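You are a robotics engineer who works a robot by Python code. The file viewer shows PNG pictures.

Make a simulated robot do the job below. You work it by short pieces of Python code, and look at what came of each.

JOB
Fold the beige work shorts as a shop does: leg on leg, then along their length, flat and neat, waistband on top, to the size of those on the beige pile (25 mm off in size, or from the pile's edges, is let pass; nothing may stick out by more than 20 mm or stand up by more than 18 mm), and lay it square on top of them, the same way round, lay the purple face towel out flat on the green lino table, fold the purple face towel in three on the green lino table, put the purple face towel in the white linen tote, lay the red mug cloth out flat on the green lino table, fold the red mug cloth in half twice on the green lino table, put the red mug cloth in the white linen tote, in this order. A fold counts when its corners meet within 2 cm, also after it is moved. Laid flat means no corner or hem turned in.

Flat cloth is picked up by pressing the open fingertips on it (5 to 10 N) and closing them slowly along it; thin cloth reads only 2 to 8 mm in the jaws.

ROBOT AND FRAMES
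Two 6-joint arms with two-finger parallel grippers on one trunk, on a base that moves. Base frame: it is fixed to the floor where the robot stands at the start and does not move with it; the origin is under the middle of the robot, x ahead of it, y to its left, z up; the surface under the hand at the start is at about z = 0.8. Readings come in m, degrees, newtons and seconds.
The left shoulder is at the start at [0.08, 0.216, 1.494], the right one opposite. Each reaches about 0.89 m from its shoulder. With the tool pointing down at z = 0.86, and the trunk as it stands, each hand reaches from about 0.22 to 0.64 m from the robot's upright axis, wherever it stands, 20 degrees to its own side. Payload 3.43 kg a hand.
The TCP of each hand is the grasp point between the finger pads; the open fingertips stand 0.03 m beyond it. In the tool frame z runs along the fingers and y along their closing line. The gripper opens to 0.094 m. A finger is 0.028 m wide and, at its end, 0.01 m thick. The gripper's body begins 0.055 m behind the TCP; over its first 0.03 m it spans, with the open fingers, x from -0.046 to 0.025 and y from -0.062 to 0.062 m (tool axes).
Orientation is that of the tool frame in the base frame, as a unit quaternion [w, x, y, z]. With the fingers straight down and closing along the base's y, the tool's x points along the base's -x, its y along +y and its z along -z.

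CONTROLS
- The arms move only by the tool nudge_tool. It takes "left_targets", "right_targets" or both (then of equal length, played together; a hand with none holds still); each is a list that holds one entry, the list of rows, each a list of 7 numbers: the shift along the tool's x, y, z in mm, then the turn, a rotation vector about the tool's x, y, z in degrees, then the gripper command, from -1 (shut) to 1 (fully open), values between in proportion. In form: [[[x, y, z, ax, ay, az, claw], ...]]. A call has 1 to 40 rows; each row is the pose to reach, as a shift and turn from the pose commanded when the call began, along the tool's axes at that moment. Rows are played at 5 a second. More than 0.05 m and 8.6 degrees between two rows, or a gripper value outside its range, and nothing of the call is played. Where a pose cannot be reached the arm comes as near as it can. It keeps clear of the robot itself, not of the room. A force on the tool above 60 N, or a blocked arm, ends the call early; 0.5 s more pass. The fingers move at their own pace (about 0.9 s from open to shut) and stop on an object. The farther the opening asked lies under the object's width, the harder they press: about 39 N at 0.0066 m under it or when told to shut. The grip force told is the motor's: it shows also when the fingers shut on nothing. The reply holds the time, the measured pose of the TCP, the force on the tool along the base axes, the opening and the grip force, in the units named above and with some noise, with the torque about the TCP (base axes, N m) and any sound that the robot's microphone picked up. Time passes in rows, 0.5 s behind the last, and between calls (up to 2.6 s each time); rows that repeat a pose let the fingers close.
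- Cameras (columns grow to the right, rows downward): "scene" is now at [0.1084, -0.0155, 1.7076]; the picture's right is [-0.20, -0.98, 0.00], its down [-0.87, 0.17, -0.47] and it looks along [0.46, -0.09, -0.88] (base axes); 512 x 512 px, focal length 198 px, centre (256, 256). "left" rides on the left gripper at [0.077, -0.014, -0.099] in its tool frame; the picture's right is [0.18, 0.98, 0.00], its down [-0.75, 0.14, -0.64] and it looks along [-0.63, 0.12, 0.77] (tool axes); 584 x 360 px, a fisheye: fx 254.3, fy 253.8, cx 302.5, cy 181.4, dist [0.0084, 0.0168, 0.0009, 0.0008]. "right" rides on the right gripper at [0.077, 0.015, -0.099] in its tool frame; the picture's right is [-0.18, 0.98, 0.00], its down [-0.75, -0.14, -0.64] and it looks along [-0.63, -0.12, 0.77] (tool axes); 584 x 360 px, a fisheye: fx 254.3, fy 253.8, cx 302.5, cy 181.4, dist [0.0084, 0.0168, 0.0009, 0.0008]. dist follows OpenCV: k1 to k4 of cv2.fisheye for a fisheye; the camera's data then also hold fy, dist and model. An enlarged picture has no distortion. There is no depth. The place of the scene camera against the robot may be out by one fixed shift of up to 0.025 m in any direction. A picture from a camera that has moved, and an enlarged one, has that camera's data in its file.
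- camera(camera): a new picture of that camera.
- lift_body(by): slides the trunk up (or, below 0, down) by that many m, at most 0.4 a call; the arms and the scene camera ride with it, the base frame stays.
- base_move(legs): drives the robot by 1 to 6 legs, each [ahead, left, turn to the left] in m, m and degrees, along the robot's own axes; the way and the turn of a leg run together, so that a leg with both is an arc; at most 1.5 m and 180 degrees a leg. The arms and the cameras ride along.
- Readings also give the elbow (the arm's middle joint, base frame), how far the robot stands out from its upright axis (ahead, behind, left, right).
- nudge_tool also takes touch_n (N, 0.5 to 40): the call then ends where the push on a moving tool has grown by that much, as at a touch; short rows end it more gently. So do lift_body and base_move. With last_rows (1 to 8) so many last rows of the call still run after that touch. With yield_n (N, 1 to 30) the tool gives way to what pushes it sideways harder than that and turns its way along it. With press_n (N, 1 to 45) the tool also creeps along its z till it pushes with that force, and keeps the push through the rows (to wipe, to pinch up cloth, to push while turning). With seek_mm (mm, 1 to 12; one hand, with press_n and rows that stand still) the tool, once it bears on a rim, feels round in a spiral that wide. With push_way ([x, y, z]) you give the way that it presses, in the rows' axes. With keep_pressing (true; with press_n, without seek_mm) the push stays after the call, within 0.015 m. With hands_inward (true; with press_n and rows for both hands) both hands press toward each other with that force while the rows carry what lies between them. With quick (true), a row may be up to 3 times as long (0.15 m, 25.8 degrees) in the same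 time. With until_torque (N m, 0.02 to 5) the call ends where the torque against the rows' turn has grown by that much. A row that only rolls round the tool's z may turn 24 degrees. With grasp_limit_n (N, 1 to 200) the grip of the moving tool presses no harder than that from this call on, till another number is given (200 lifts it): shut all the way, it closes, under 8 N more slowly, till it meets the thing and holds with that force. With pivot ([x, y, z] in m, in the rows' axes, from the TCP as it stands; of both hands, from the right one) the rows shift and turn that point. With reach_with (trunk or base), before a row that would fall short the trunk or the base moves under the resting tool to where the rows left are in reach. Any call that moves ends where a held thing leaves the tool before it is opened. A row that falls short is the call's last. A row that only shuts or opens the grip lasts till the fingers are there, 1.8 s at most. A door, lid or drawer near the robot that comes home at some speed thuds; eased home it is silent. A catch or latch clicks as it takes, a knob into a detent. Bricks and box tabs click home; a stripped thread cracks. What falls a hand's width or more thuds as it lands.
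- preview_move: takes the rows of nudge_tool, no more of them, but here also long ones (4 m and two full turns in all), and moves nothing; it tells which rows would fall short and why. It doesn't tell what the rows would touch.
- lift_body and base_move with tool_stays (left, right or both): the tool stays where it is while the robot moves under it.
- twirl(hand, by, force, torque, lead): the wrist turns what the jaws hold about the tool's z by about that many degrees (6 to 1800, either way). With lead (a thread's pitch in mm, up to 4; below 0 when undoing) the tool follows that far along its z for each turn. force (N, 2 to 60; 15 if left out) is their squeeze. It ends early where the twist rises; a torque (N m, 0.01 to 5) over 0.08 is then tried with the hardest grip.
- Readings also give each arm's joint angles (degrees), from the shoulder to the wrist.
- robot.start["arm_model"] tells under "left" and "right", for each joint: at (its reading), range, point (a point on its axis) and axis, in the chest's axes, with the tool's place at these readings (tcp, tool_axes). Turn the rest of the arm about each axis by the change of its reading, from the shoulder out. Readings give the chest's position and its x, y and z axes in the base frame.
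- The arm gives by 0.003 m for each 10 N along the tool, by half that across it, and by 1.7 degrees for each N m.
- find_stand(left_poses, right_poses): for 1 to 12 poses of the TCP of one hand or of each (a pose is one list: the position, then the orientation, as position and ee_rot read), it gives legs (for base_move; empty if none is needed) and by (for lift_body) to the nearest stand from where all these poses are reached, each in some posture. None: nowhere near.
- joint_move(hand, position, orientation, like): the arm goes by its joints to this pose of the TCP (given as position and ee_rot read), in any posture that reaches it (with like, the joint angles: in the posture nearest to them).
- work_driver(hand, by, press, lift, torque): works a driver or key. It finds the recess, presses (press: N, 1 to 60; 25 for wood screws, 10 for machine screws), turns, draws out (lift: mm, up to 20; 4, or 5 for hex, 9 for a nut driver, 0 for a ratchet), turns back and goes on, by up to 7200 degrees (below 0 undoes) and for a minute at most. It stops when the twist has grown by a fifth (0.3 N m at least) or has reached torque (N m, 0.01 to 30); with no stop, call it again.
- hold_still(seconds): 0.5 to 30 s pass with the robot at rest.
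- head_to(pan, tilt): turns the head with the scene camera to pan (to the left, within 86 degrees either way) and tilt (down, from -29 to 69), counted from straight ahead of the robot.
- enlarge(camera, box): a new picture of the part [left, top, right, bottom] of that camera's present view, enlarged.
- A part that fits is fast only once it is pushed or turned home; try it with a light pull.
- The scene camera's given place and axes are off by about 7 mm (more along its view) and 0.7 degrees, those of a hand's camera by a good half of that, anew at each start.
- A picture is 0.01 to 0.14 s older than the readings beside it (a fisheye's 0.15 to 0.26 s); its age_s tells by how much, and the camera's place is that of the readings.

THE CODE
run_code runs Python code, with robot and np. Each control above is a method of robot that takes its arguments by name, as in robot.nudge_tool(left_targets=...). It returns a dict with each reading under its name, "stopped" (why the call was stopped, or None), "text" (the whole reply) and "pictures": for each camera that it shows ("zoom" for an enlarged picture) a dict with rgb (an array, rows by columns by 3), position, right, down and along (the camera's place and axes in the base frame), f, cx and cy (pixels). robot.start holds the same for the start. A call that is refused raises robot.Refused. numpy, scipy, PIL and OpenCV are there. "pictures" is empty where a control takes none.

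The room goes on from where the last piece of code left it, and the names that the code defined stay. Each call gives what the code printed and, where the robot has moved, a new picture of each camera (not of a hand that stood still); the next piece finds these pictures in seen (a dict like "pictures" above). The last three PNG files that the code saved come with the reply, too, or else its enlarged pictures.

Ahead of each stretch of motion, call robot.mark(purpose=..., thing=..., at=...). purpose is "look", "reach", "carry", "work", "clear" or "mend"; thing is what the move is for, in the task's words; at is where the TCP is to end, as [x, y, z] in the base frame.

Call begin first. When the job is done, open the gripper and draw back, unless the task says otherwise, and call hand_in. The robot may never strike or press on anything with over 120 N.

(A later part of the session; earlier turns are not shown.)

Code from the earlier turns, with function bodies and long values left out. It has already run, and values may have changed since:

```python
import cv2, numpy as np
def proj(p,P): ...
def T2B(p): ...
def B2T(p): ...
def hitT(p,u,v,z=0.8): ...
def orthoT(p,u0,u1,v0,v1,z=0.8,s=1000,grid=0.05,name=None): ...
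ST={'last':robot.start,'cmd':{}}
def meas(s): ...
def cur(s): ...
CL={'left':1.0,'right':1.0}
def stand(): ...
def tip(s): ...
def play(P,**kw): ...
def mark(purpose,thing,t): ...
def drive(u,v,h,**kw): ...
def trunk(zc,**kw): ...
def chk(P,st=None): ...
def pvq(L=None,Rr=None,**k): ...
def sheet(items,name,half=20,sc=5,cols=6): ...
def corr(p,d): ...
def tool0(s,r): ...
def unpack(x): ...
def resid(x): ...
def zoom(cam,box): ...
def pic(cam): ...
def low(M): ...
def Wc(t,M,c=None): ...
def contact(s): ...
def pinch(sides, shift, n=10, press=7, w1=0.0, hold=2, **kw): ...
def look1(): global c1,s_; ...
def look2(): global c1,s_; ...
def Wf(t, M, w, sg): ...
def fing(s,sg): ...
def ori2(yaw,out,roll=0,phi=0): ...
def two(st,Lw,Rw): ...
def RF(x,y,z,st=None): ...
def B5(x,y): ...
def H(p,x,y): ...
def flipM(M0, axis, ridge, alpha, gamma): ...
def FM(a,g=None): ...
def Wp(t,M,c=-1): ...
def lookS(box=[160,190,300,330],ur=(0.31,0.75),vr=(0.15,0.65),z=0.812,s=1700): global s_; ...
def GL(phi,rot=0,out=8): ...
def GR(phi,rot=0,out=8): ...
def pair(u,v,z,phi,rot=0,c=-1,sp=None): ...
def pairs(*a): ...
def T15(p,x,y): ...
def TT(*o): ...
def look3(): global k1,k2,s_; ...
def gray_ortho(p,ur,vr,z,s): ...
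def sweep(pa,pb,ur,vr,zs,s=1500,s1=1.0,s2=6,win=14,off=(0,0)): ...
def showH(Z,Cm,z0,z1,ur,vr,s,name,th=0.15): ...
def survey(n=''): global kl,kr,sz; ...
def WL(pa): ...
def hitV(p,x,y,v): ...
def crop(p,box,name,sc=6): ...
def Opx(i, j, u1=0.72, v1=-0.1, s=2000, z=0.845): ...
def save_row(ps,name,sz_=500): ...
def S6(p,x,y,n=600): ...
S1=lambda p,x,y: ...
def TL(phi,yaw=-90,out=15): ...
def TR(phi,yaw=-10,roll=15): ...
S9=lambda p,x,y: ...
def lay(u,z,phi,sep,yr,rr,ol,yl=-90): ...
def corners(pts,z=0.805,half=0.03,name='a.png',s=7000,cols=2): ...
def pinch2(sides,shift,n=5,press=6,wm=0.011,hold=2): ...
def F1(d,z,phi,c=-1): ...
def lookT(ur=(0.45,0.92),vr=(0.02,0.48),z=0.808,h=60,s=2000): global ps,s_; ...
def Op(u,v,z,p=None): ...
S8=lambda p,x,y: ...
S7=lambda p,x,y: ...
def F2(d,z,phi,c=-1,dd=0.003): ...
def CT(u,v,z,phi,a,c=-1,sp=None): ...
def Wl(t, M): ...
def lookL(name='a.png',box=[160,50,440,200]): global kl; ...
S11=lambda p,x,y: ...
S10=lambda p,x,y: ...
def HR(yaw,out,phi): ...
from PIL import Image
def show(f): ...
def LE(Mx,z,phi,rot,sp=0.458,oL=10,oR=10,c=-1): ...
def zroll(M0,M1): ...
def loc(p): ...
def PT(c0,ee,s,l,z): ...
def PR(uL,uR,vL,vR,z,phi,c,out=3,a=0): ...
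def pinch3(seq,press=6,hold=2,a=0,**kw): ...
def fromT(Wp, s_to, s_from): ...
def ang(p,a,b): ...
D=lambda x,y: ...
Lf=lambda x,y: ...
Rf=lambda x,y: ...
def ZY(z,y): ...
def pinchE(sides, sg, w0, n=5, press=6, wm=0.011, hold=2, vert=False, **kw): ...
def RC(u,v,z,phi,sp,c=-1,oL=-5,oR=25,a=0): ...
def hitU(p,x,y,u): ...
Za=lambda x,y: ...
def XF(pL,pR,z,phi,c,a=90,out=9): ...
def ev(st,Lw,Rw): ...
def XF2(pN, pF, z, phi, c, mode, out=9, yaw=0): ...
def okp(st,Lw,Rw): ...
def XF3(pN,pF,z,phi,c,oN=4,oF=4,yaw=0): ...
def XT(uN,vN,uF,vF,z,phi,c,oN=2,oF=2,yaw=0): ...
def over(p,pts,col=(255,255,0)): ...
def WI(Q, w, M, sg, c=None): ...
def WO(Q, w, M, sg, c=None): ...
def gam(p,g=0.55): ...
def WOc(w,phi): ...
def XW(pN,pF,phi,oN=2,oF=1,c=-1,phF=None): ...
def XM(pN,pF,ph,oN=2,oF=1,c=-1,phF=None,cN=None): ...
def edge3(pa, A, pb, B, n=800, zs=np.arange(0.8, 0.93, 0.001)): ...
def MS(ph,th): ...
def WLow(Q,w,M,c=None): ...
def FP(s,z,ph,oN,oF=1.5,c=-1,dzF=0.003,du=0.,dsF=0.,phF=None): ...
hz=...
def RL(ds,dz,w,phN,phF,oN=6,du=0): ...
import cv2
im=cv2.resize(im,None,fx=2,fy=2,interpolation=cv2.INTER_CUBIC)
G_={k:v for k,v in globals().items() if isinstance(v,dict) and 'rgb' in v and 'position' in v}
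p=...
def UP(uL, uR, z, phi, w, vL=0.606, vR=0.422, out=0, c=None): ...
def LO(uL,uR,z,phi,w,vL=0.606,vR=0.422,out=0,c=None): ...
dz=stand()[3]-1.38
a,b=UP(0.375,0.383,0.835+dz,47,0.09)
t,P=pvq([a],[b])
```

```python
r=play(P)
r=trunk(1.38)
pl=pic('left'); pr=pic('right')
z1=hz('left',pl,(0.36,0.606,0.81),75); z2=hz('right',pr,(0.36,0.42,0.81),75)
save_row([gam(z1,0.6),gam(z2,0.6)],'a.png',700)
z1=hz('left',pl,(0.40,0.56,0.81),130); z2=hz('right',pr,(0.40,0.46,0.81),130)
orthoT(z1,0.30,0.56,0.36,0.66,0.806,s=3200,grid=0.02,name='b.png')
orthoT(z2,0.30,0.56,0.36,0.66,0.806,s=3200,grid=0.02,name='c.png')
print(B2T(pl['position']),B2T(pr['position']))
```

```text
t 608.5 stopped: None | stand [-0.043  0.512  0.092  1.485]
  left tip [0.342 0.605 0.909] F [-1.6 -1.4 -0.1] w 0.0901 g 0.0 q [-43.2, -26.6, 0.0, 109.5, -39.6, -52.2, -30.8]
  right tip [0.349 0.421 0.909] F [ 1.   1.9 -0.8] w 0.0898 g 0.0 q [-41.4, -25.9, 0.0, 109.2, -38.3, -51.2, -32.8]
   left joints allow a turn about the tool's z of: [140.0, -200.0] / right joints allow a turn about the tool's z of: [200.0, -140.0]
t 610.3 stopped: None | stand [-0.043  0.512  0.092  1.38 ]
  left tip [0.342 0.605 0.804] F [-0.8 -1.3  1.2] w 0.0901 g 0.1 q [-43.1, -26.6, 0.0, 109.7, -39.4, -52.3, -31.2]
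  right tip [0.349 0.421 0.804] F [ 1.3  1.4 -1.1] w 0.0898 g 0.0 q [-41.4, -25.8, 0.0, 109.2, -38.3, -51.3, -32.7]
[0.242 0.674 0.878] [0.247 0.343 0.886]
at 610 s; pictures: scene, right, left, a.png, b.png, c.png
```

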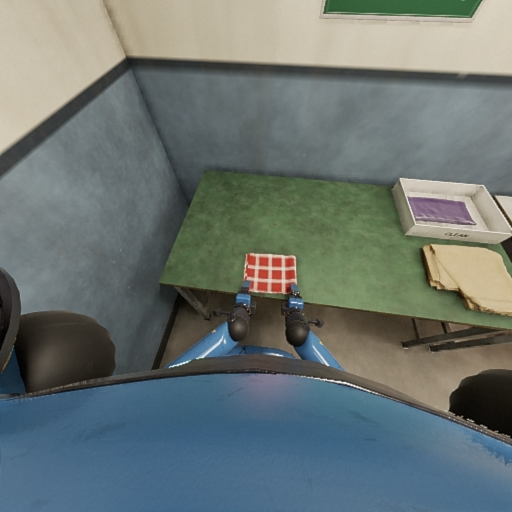

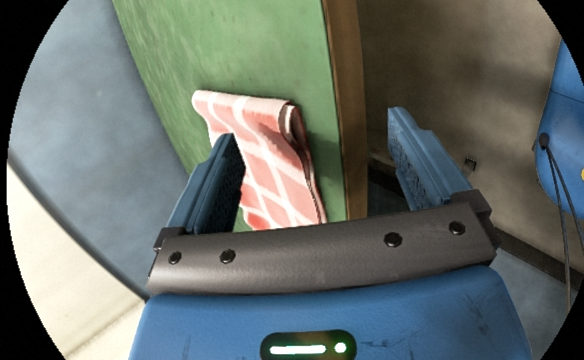

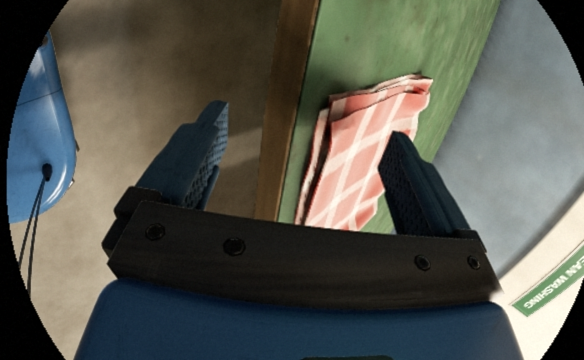

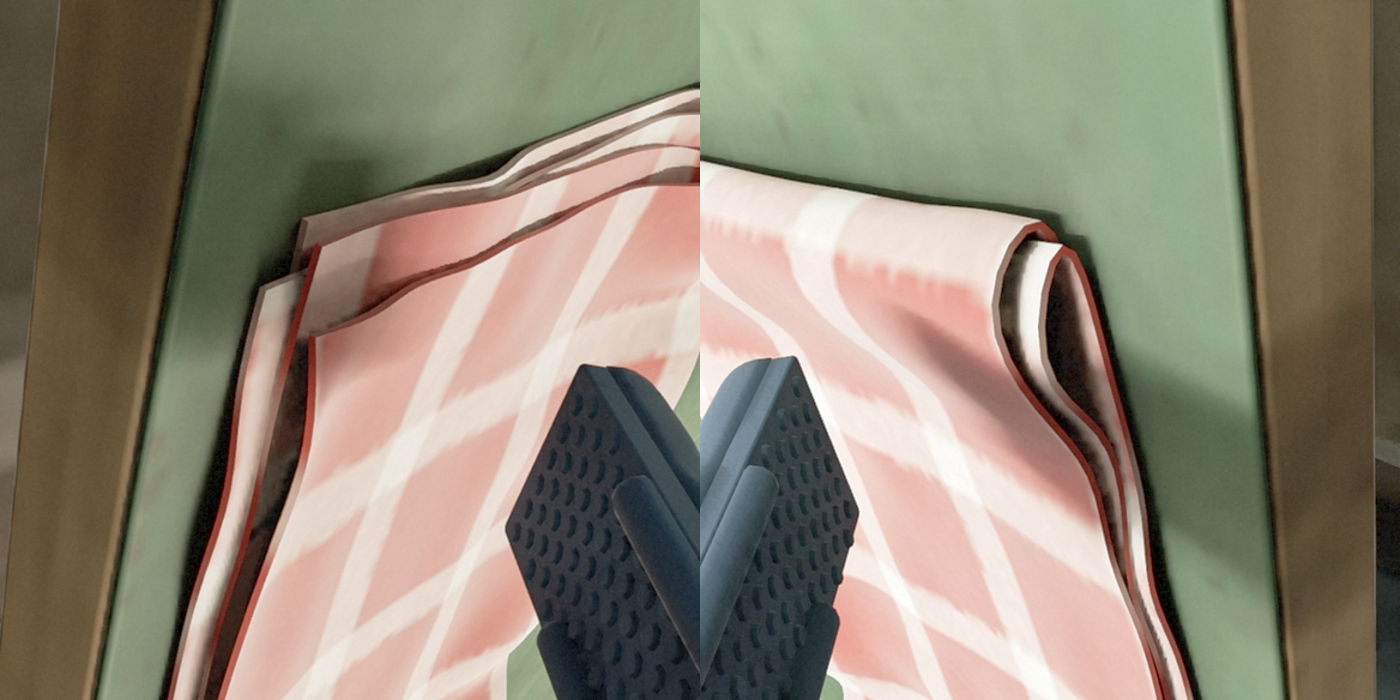

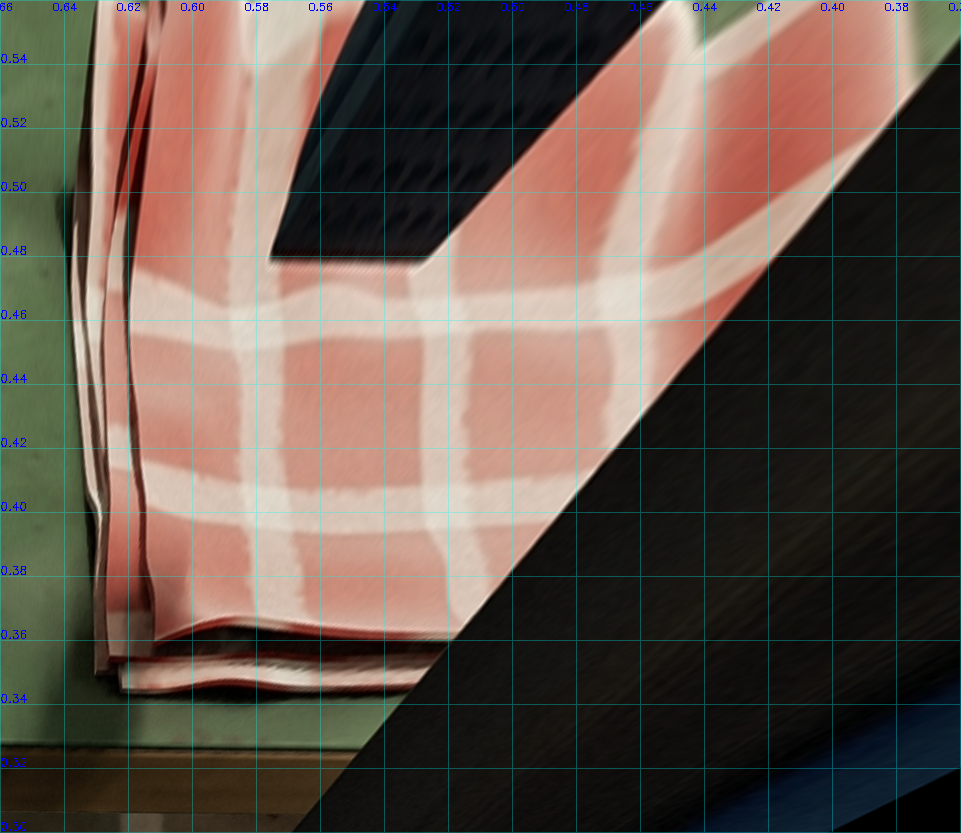

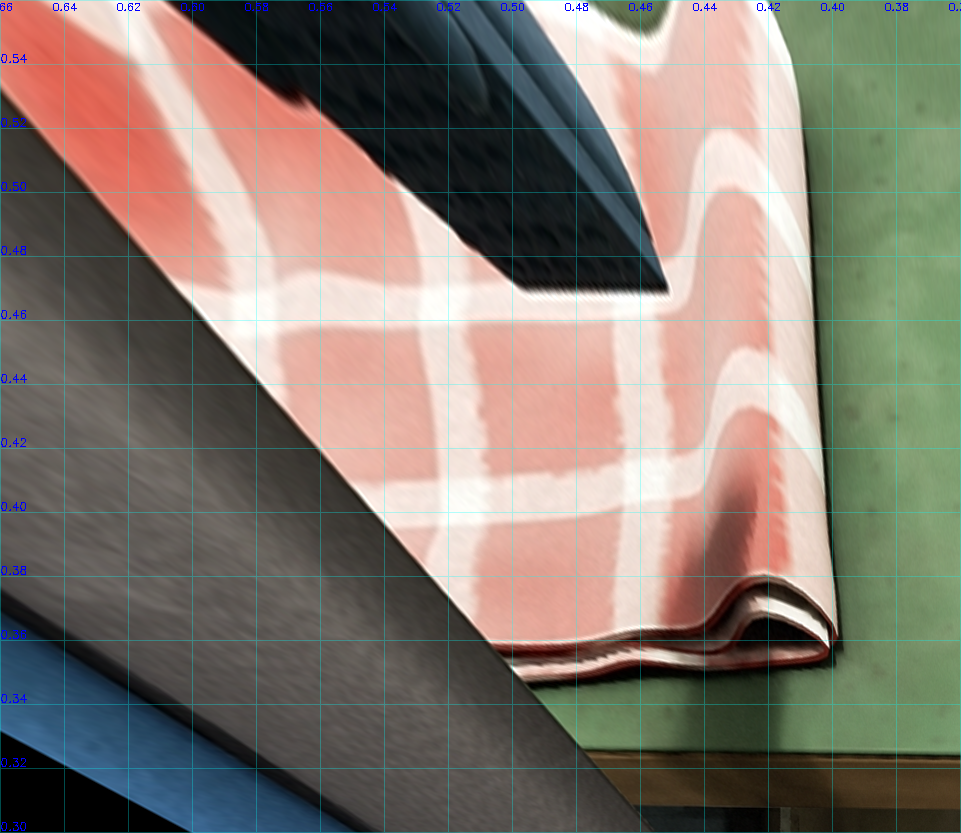

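```python
VL,VR=0.606,0.428
a,b=UP(0.381,0.386,(0.8135,0.815),47,0.09,VL,VR)
t,P=pvq([a],[b],step=0.012); print(t,len(P['left']))
if t.startswith('every'):
    mark('reach','red mug cloth',a[0])
    r=play(P)
    P={s:[P[s][-1]]*4 for s in P}
    r=play(P,press_n=5)
    for s,sg in (('left',1),('right',-1)):
        p,M=meas(s); print(s,(tip(s)+sg*M[:,1]*0.045).round(4))
    pl=pic('left'); pr=pic('right')
    z1=hz('left',pl,(0.37,0.606,0.81),60); z2=hz('right',pr,(0.37,0.42,0.81),60)
    save_row([gam(z1,0.8),gam(z2,0.8)],'a.png',700)
```

```text
every row is in reach 3
t 611.3 stopped: None | stand [-0.042  0.512  0.092  1.38 ]
  left tip [0.35  0.606 0.78 ] F [-2.  -2.2 -1.3] w 0.0901 g 0.1 q [-40.8, -24.9, 0.0, 104.2, -40.2, -47.5, -29.9]
  right tip [0.356 0.429 0.782] F [ 0.4 -0.2  0.1] w 0.0898 g 0.1 q [-41.9, -23.5, 0.0, 103.7, -40.2, -49.2, -29.7]
   left joints allow a turn about the tool's z of: [140.0, -200.0] / right joints allow a turn about the tool's z of: [200.0, -140.0]
t 612.5 stopped: None | stand [-0.043  0.512  0.092  1.38 ]
  left tip [0.353 0.606 0.777] F [-3.3  0.   0.1] w 0.0901 g 0.0 q [-40.3, -24.3, 0.0, 103.2, -40.1, -47.0, -30.2]
  right tip [0.359 0.428 0.778] F [0.7 2.3 0.7] w 0.0898 g 0.0 q [-41.0, -22.9, 0.0, 102.5, -40.1, -48.2, -30.0]
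   left joints allow a turn about the tool's z of: [140.0, -200.0] / right joints allow a turn about the tool's z of: [200.0, -140.0]
left [0.384 0.606 0.81 ]
right [0.39  0.428 0.811]
at 613 s; pictures: scene, right, left, a.png
```

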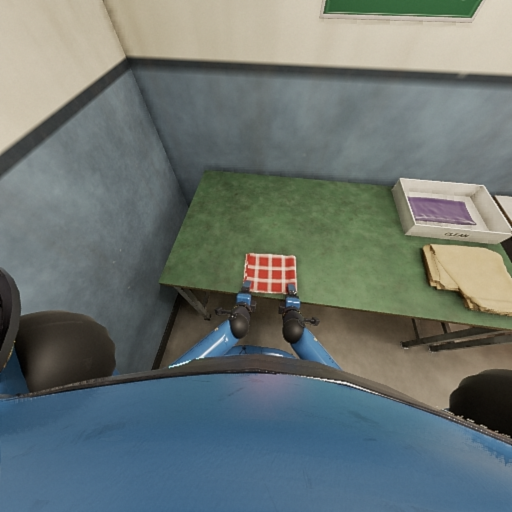

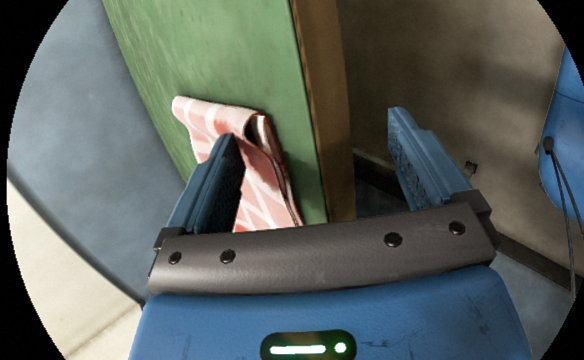

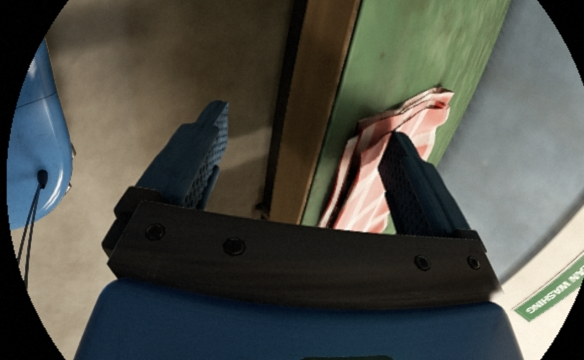

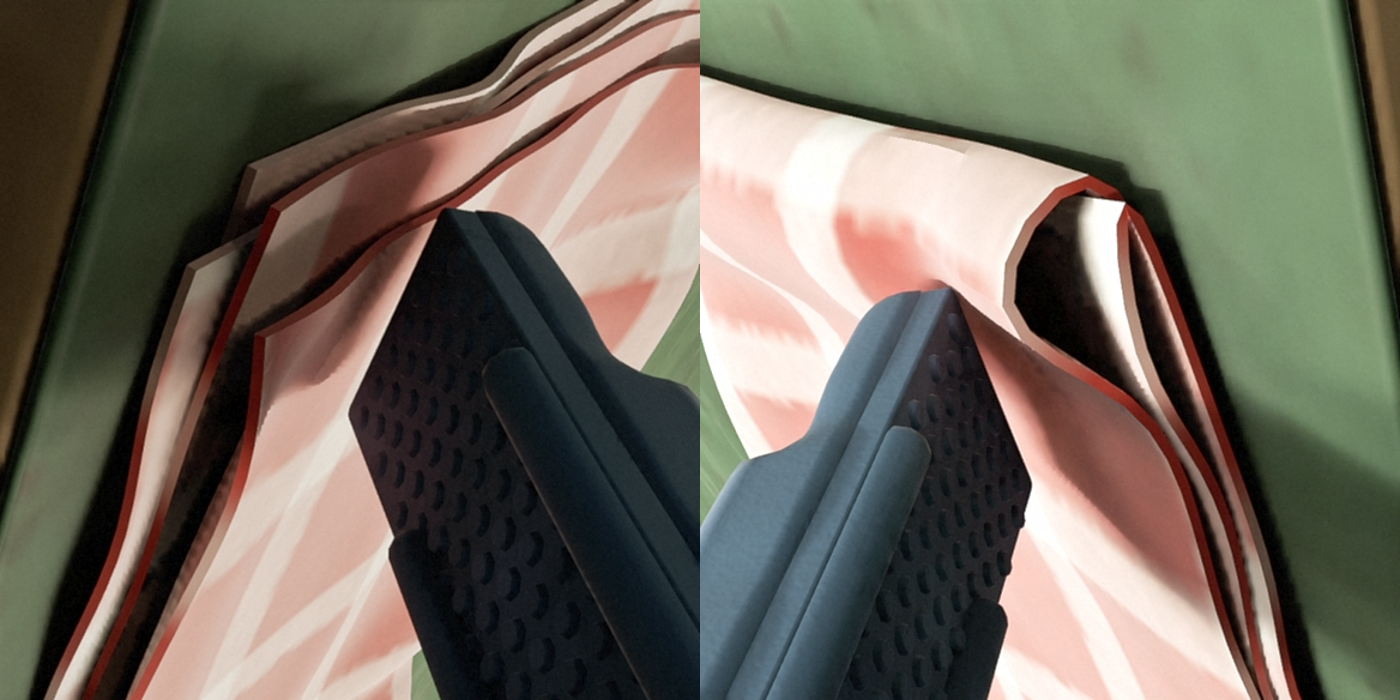

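```python
def Qs():
    o=[]
    for s,sg in (('left',1),('right',-1)):
        p,M=meas(s); o.append((tip(s)+sg*M[:,1]*ST['last'][s+'_gripper_width']/2).round(4))
    return o
P={}
for s,dz in (('left',0.003),('right',0.004)):
    p,M=cur(s); P[s]=[(p-[0,0,dz],M,CL[s])]*2
r=play(P); print(Qs())
pl=pic('left'); pr=pic('right')
z1=hz('left',pl,(0.37,0.606,0.81),60); z2=hz('right',pr,(0.37,0.42,0.81),60)
save_row([gam(z1,0.8),gam(z2,0.8)],'a.png',700)
```

```text
t 613.2 stopped: None | stand [-0.043  0.512  0.092  1.38 ]
  left tip [0.353 0.606 0.774] F [-0.9 -1.6  1.4] w 0.0901 g 0.0 q [-40.2, -24.2, 0.0, 102.7, -40.4, -46.6, -29.9]
  right tip [0.36  0.428 0.774] F [ 1.9  3.  -0.2] w 0.0898 g 0.2 q [-41.0, -22.7, 0.0, 101.7, -40.5, -47.7, -29.4]
   left joints allow a turn about the tool's z of: [140.0, -200.0] / right joints allow a turn about the tool's z of: [200.0, -140.0]
[array([0.384, 0.606, 0.807]), array([0.39 , 0.428, 0.807])]
at 613 s; pictures: scene, right, a.png
```

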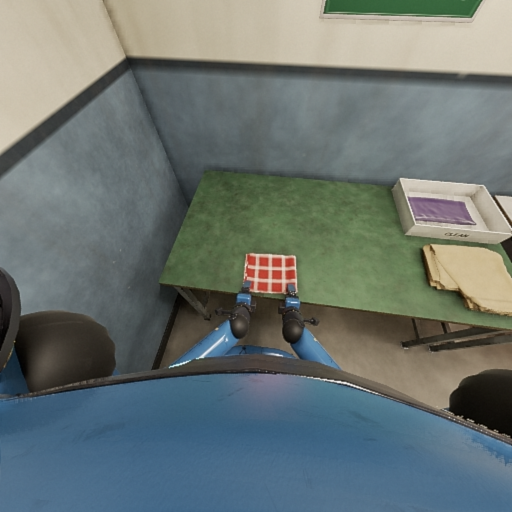

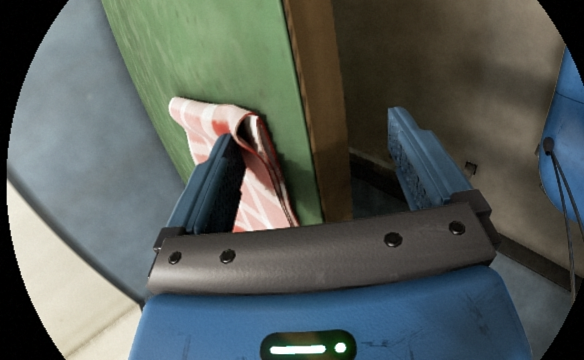

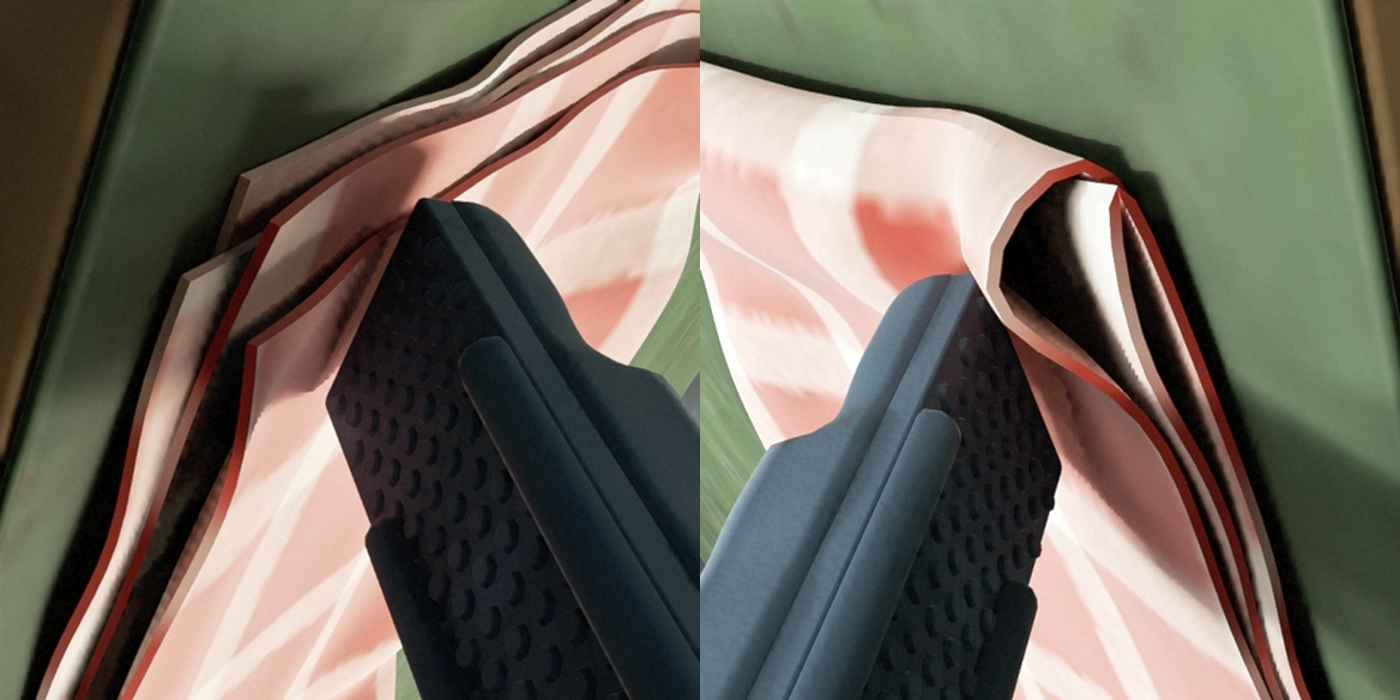

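```python
a0_,b0_=UP(0.384,0.390,(0.8053,0.805),47,0.09,VL,VR)
a1_,b1_=UP(0.340,0.340,(0.8053,0.805),47,0.09,VL,VR)
t,P=pvq([a0_,a1_],[b0_,b1_],step=0.009); print(t,len(P['left']))
if t.startswith('every'):
    mark('work','red mug cloth',a1_[0])
    r=play(P); print(Qs())
    pl=pic('left'); pr=pic('right')
    z1=hz('left',pl,(0.325,0.606,0.80),70); z2=hz('right',pr,(0.325,0.42,0.80),70)
    save_row([gam(z1,0.7),gam(z2,0.7)],'a.png',700)
```

```text
every row is in reach 7
t 615.1 stopped: None | stand [-0.043  0.512  0.092  1.38 ]
  left tip [0.31  0.606 0.773] F [-0.4 -1.3 -0.8] w 0.0901 g 0.2 q [-50.4, -28.8, 0.0, 105.0, -45.8, -51.7, -18.3]
  right tip [0.31  0.428 0.772] F [1.3 0.6 1.3] w 0.0898 g 1.0 q [-52.6, -27.5, 0.0, 104.4, -45.9, -54.4, -16.8]
   left joints allow a turn about the tool's z of: [150.0, -190.0] / right joints allow a turn about the tool's z of: [190.0, -150.0]
[array([0.341, 0.606, 0.806]), array([0.341, 0.428, 0.805])]
at 615 s; pictures: scene, right, left, a.png
```

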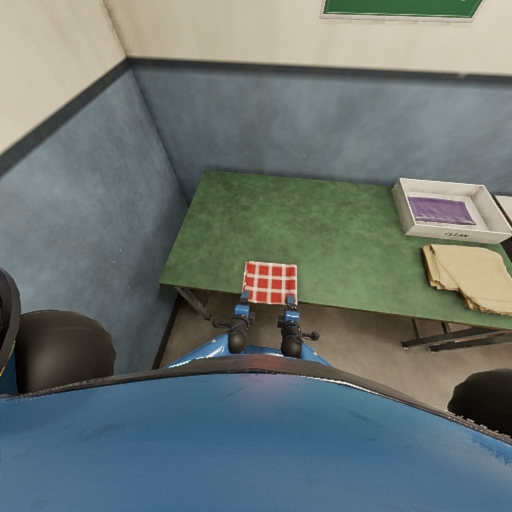

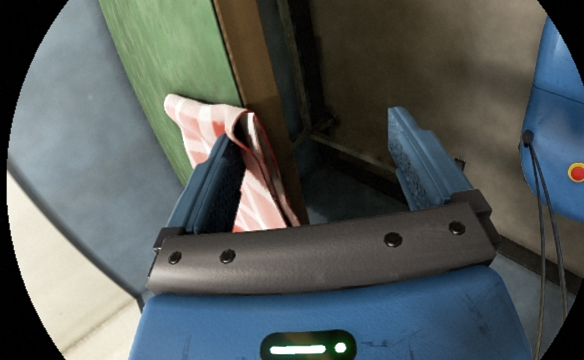

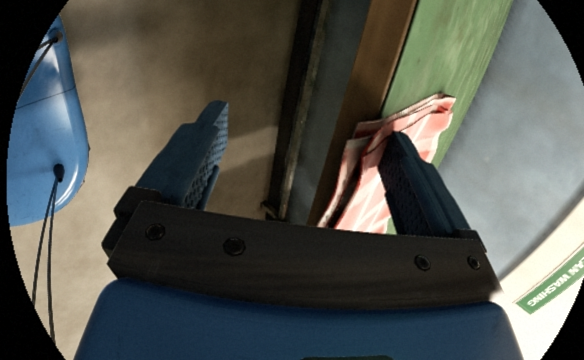

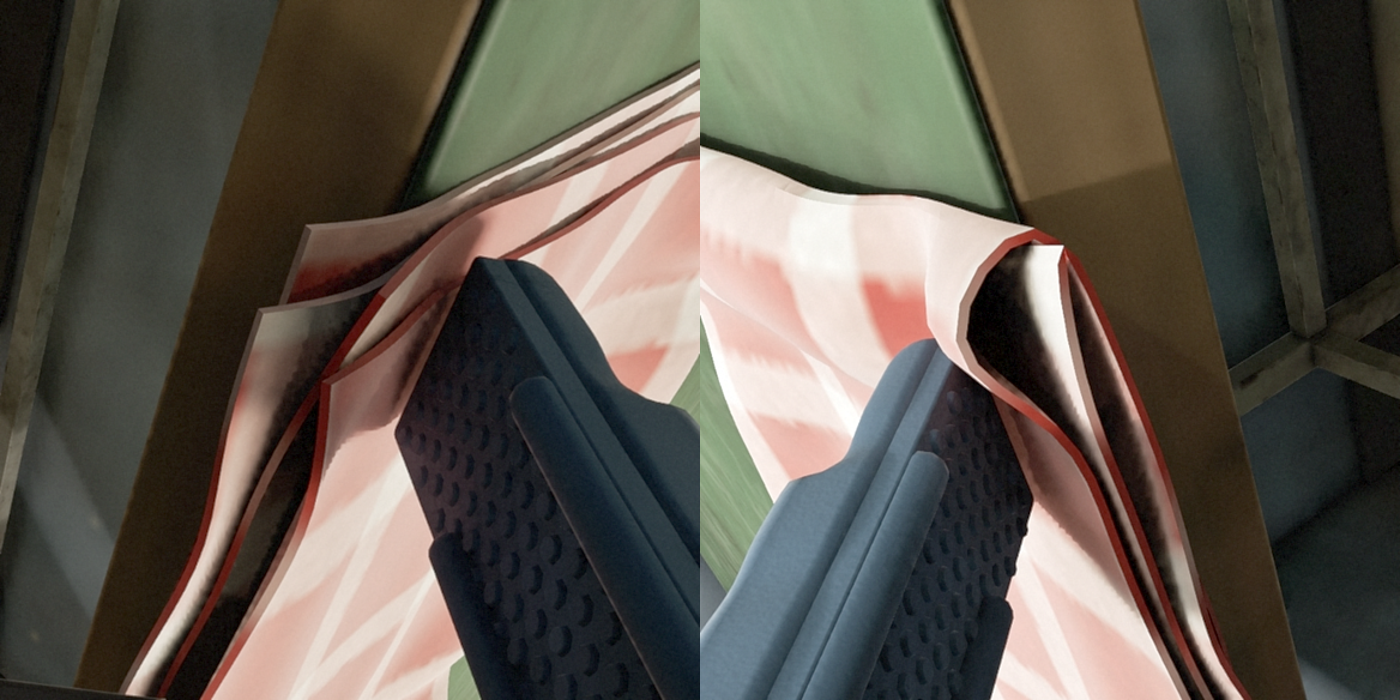

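```python
k=584/700
print('cam',B2T(pl['position']),B2T(pr['position']))
for nm,(x,y),zs_ in (('B',(307,226),(0.796,0.80)),('D',(260,310),(0.798,0.802)),('C',(325,383),(0.808,0.815)),('A',(330,386),(0.808,0.815)),('edge',(425,175),(0.8005,))):
    print(nm,[hitT(z1,x*k,y*k,zz).round(4) for zz in zs_])
for nm,(x,y),zs_ in (('outer',(1035-700,230),(0.805,0.81)),('inner',(1063-700,247),(0.803,0.808)),('edge',(990-700,150),(0.8005,)),('low',(1170-700,500),(0.80,0.803))):
    print(nm,[hitT(z2,x*k,y*k,zz).round(4) for zz in zs_])
lookT((0.28,0.52),(0.36,0.67),0.806,36,3200)
z3=hz('left',pl,(0.315,0.61,0.803),32); z4=hz('right',pr,(0.315,0.42,0.805),40)
save_row([gam(z3,0.6),gam(z4,0.6)],'b.png',700)
```

```text
cam [0.21  0.676 0.846] [0.208 0.351 0.855]
B [array([0.316, 0.626, 0.796]), array([0.307, 0.63 , 0.8  ])]
D [array([0.308, 0.619, 0.798]), array([0.299, 0.624, 0.802])]
C [array([0.307, 0.616, 0.808]), array([0.289, 0.627, 0.815])]
A [array([0.309, 0.615, 0.808]), array([0.291, 0.626, 0.815])]
edge [array([0.331, 0.631, 0.8  ])]
outer [array([0.314, 0.395, 0.805]), array([0.303, 0.391, 0.81 ])]
inner [array([0.313, 0.398, 0.803]), array([0.303, 0.393, 0.808])]
edge [array([0.328, 0.391, 0.8  ])]
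low [array([0.313, 0.434, 0.8  ]), array([0.307, 0.43 , 0.803])]
at 615 s; pictures: a.png, b.png
```

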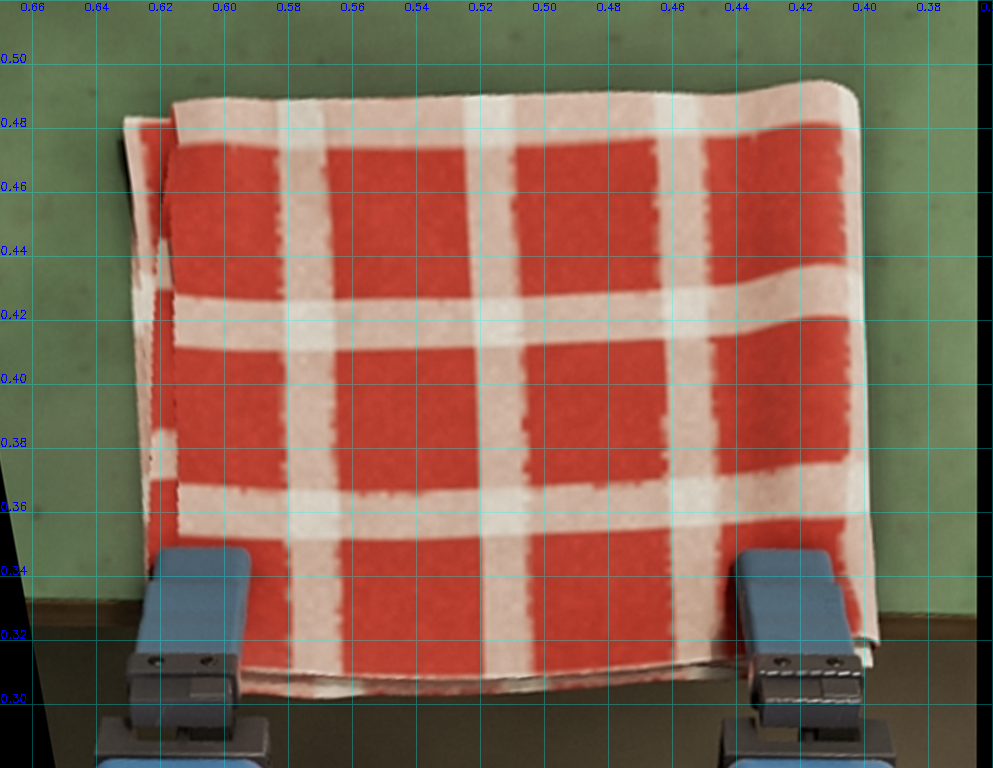

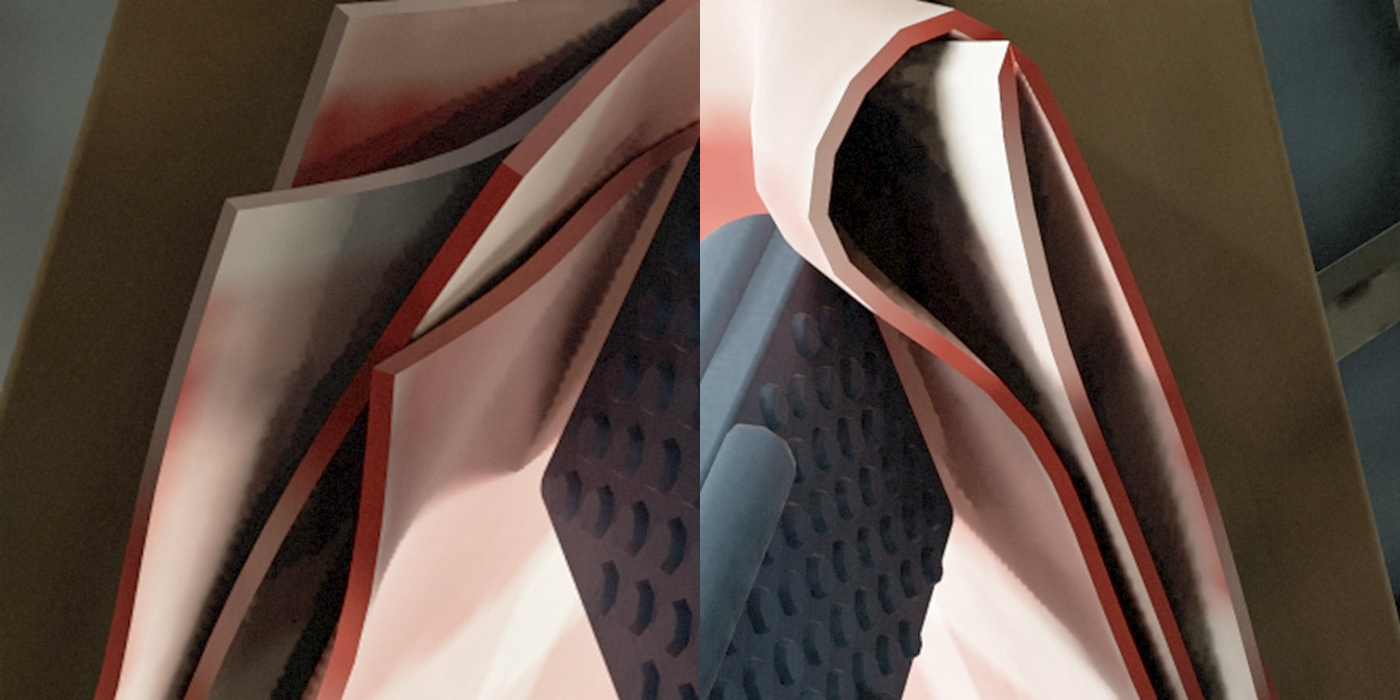

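```python
ws=[UP(0.3365,0.333,(0.8053,0.805),47,0.09,VL,VR),UP(0.3365,0.333,0.814,48,0.088,VL,VR),
    LO(0.305,0.301,0.760,53,0.072,VL,VR),LO(0.327,0.323,0.773,57,0.056,VL,VR),LO(0.3295,0.3255,0.787,58,0.040,VL,VR),LO(0.3295,0.3255,0.797,58,0.028,VL,VR)]
t,P=pvq([w[0] for w in ws],[w[1] for w in ws],step=0.012,ns=[1,1,1,1,2,2]); print(t,len(P['left']))
for p,M,c in P['left']:
    w=(c+1)/2*0.094; tp=p+0.03*M[:,2]; print((tp+M[:,1]*w/2).round(4),(tp-M[:,1]*w/2).round(4))
if t.startswith('every'):
    mark('reach','red mug cloth',ws[-1][0][0])
    r=play(P); print(Qs())
    pl=pic('left'); pr=pic('right')
    z1=hz('left',pl,(0.325,0.606,0.805),55); z2=hz('right',pr,(0.322,0.425,0.805),55)
    save_row([gam(z1,0.6),gam(z2,0.6)],'a.png',700)
```

```text
every row is in reach 10
[0.337 0.606 0.805] [0.275 0.606 0.74 ]
[0.337 0.606 0.814] [0.278 0.606 0.749]
[0.342 0.606 0.816] [0.291 0.606 0.754]
[0.348 0.606 0.818] [0.305 0.606 0.76 ]
[0.353 0.606 0.819] [0.316 0.606 0.766]
[0.357 0.606 0.82 ] [0.327 0.606 0.773]
[0.354 0.606 0.821] [0.328 0.606 0.78 ]
[0.351 0.606 0.821] [0.33  0.606 0.787]
[0.347 0.606 0.821] [0.33  0.606 0.792]
[0.344 0.606 0.821] [0.33  0.606 0.797]
t 617.5 stopped: None | stand [-0.043  0.512  0.092  1.38 ]
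  left tip [0.337 0.606 0.809] F [-1.6 -0.2 -1.3] w 0.0281 g 0.0 q [-50.7, -28.7, 0.0, 105.3, -59.0, -50.0, -10.0]
  right tip [0.334 0.428 0.809] F [ 1.6  1.8 -0.9] w 0.0284 g 0.0 q [-53.4, -28.0, 0.0, 105.0, -58.9, -52.5, -8.8]
   left joints allow a turn about the tool's z of: [160.0, -180.0] / right joints allow a turn about the tool's z of: [180.0, -160.0]
[array([0.344, 0.606, 0.821]), array([0.341, 0.428, 0.821])]
at 618 s; pictures: scene, right, left, a.png
```

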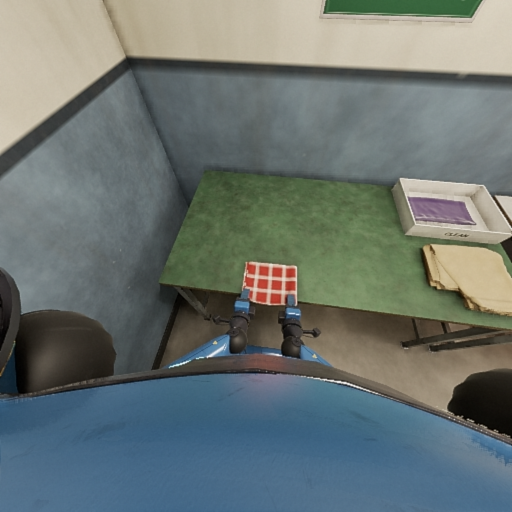

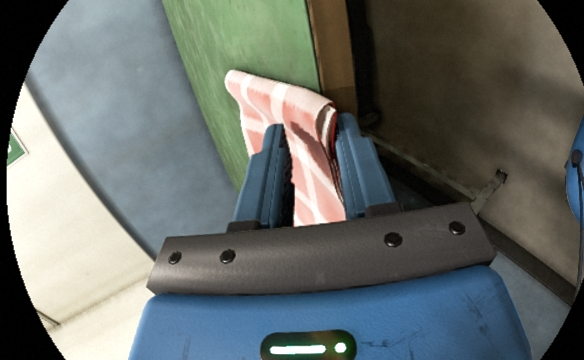

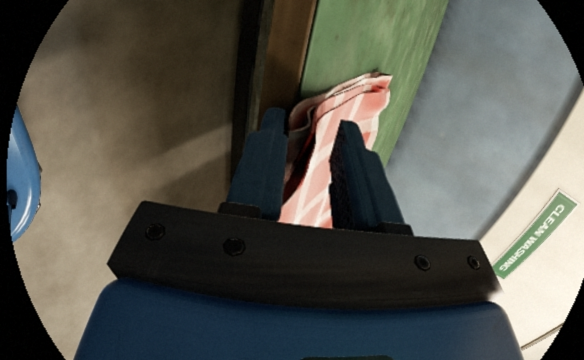

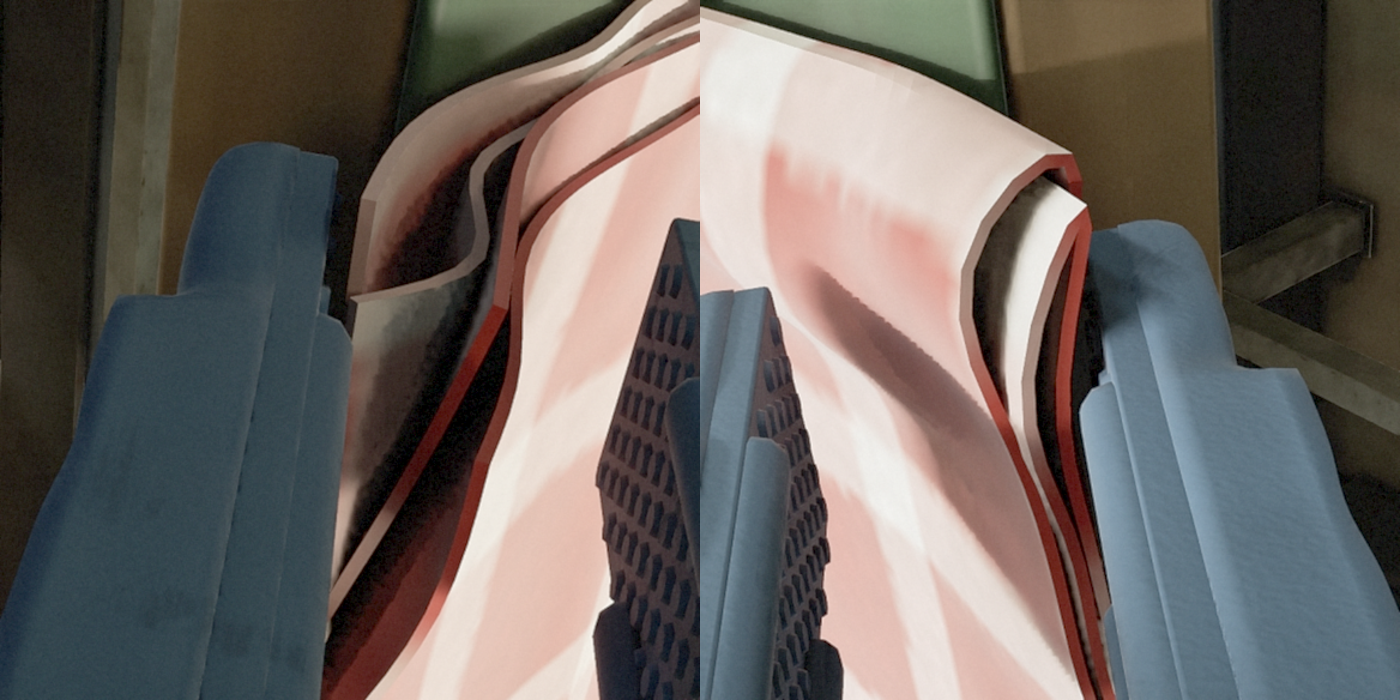

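```python
k=584/700
prof={'B':(0.628,[(362,200),(385,150),(430,105),(500,78),(590,45)]),'D':(0.621,[(355,298),(420,283),(465,268),(480,240),(475,185),(490,152),(530,128)]),'C':(0.6265,[(500,307),(508,230),(520,160),(555,110),(620,72)]),'A':(0.6155,[(478,462),(510,370),(515,280),(530,225),(590,170)])}
for nm,(v,pts) in prof.items():
    print(nm,[tuple((hitV(z1,x*k,y*k,v)[[0,2]]*1000).round(1)) for x,y in pts])
print('lower tip',hitV(z1,335*k,157*k,0.620).round(4),'table edge',hitT(z1,402*k,100*k,0.8005).round(4))
z3=hz('left',pl,(0.322,0.615,0.805),30)
save_row([gam(z3,0.45)],'a.png',900)
```

```text
B [(np.float64(312.3), np.float64(810.3)), (np.float64(321.0), np.float64(806.4)), (np.float64(331.8), np.float64(803.7)), (np.float64(342.6), np.float64(804.1)), (np.float64(358.3), np.float64(804.9))]
D [(np.float64(311.3), np.float64(811.6)), (np.float64(317.3), np.float64(813.6)), (np.float64(322.3), np.float64(814.6)), (np.float64(327.5), np.float64(812.8)), (np.float64(336.2), np.float64(807.1)), (np.float64(343.4), np.float64(804.2)), (np.float64(351.7), np.float64(803.8))]
C [(np.float64(309.6), np.float64(824.0)), (np.float64(320.3), np.float64(818.4)), (np.float64(332.3), np.float64(812.5)), (np.float64(344.5), np.float64(809.1)), (np.float64(358.8), np.float64(808.3))]
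A [(np.float64(307.6), np.float64(826.0)), (np.float64(320.6), np.float64(821.2)), (np.float64(334.0), np.float64(813.8)), (np.float64(344.6), np.float64(809.3)), (np.float64(360.9), np.float64(807.0))]
lower tip [0.332 0.62  0.795] table edge [0.333 0.627 0.8  ]
at 618 s; pictures: a.png
```

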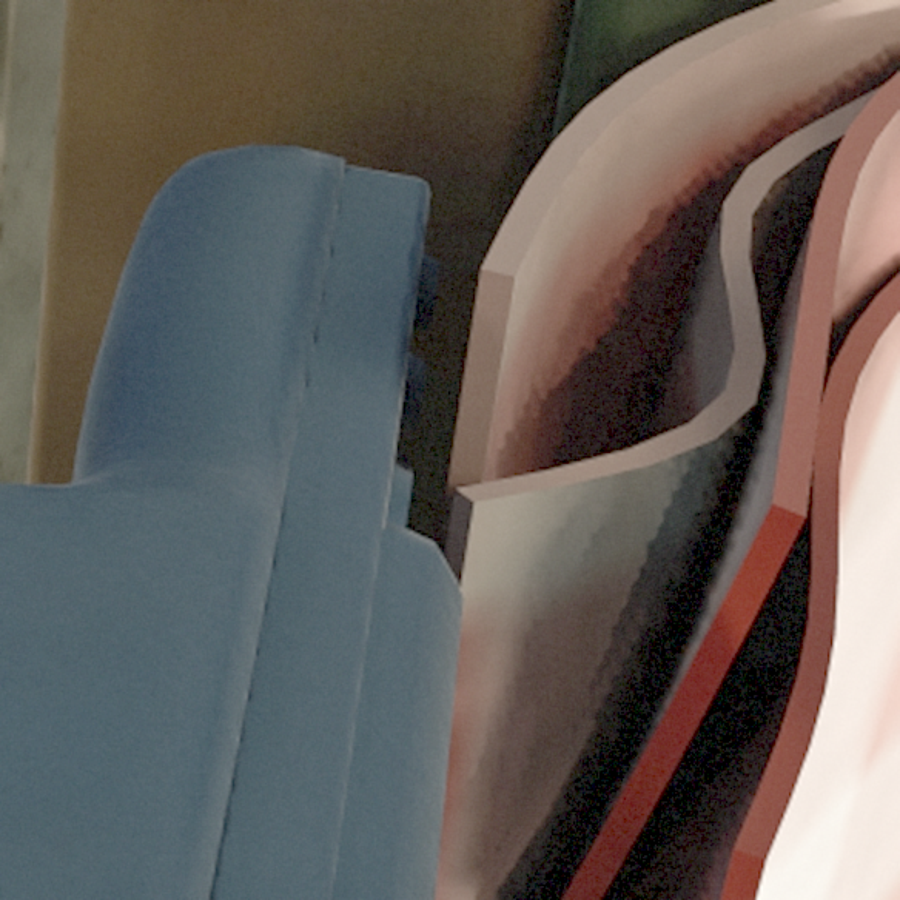

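```python
lookT((0.28,0.52),(0.36,0.67),0.806,36,3200)
z3=hz('left',pl,(0.36,0.62,0.805),60)
save_row([gam(z3,0.6)],'b.png',1000)
```

```text
at 618 s; pictures: a.png, b.png
```

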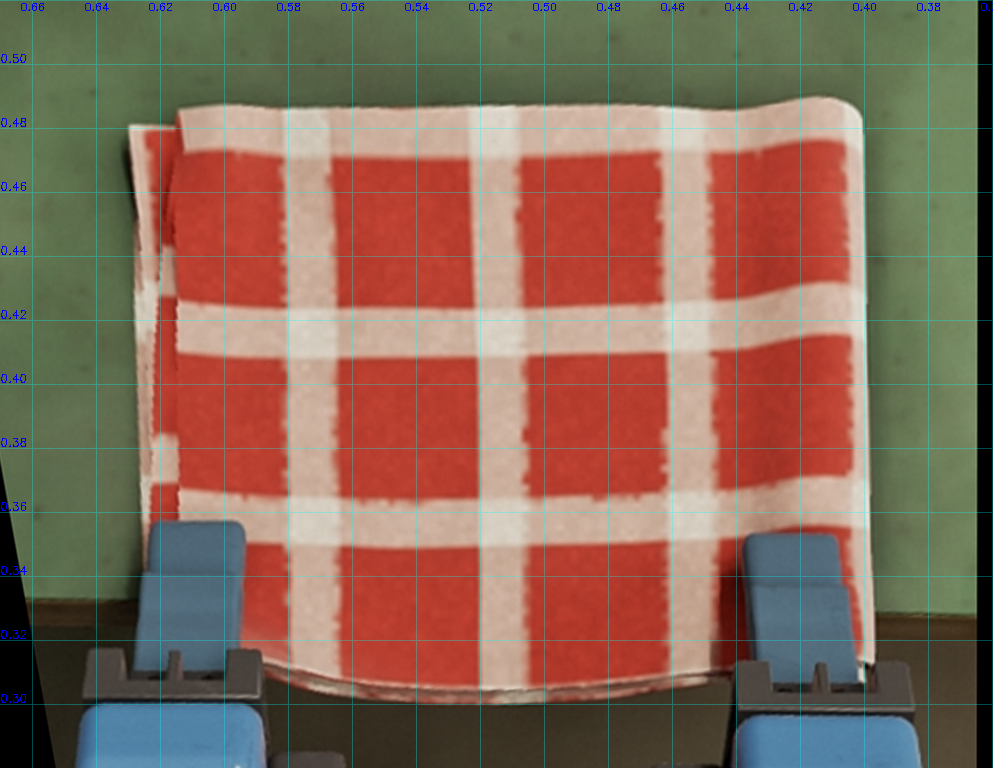

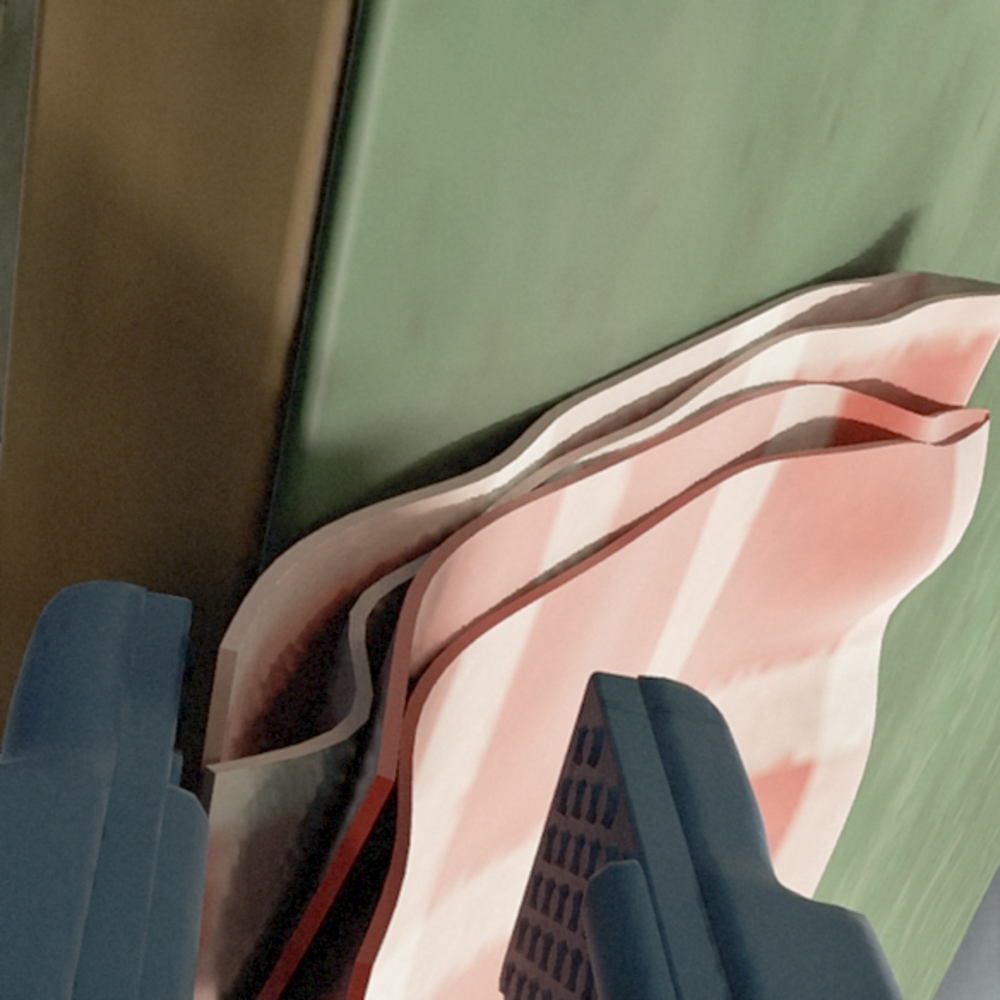

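```python
ws=[LO(0.329,0.3255,0.800,58,0.021,VL,VR),LO(0.329,0.3255,0.802,58,0.014,VL,VR),LO(0.329,0.3255,0.803,58,0.007,VL,VR,c=-1)]
t,P=pvq([w[0] for w in ws],[w[1] for w in ws],step=0.012,ns=[2,2,1]); print(t,len(P['left']))
for s in P: P[s]+= [P[s][-1]]*2
if t.startswith('every'):
    r=play(P)
    pl=pic('left'); pr=pic('right')
    z1=hz('left',pl,(0.325,0.612,0.805),45); z2=hz('right',pr,(0.322,0.42,0.805),45)
    save_row([gam(z1,0.55),gam(z2,0.55)],'a.png',700)
```

```text
every row is in reach 5
t 619.8 stopped: None | stand [-0.043  0.512  0.092  1.38 ]
  left tip [0.331 0.607 0.807] F [ 0.3 -1.2  1.6] w 0.0063 g 9.1 q [-52.3, -29.1, 0.0, 105.0, -59.9, -50.9, -8.0]
  right tip [0.328 0.429 0.808] F [2.9 1.6 3.9] w 0.0046 g 38.8 q [-55.4, -28.3, 0.0, 104.4, -60.6, -53.7, -6.2]
   left joints allow a turn about the tool's z of: [160.0, -180.0] / right joints allow a turn about the tool's z of: [180.0, -160.0]
at 620 s; pictures: scene, right, left, a.png
```

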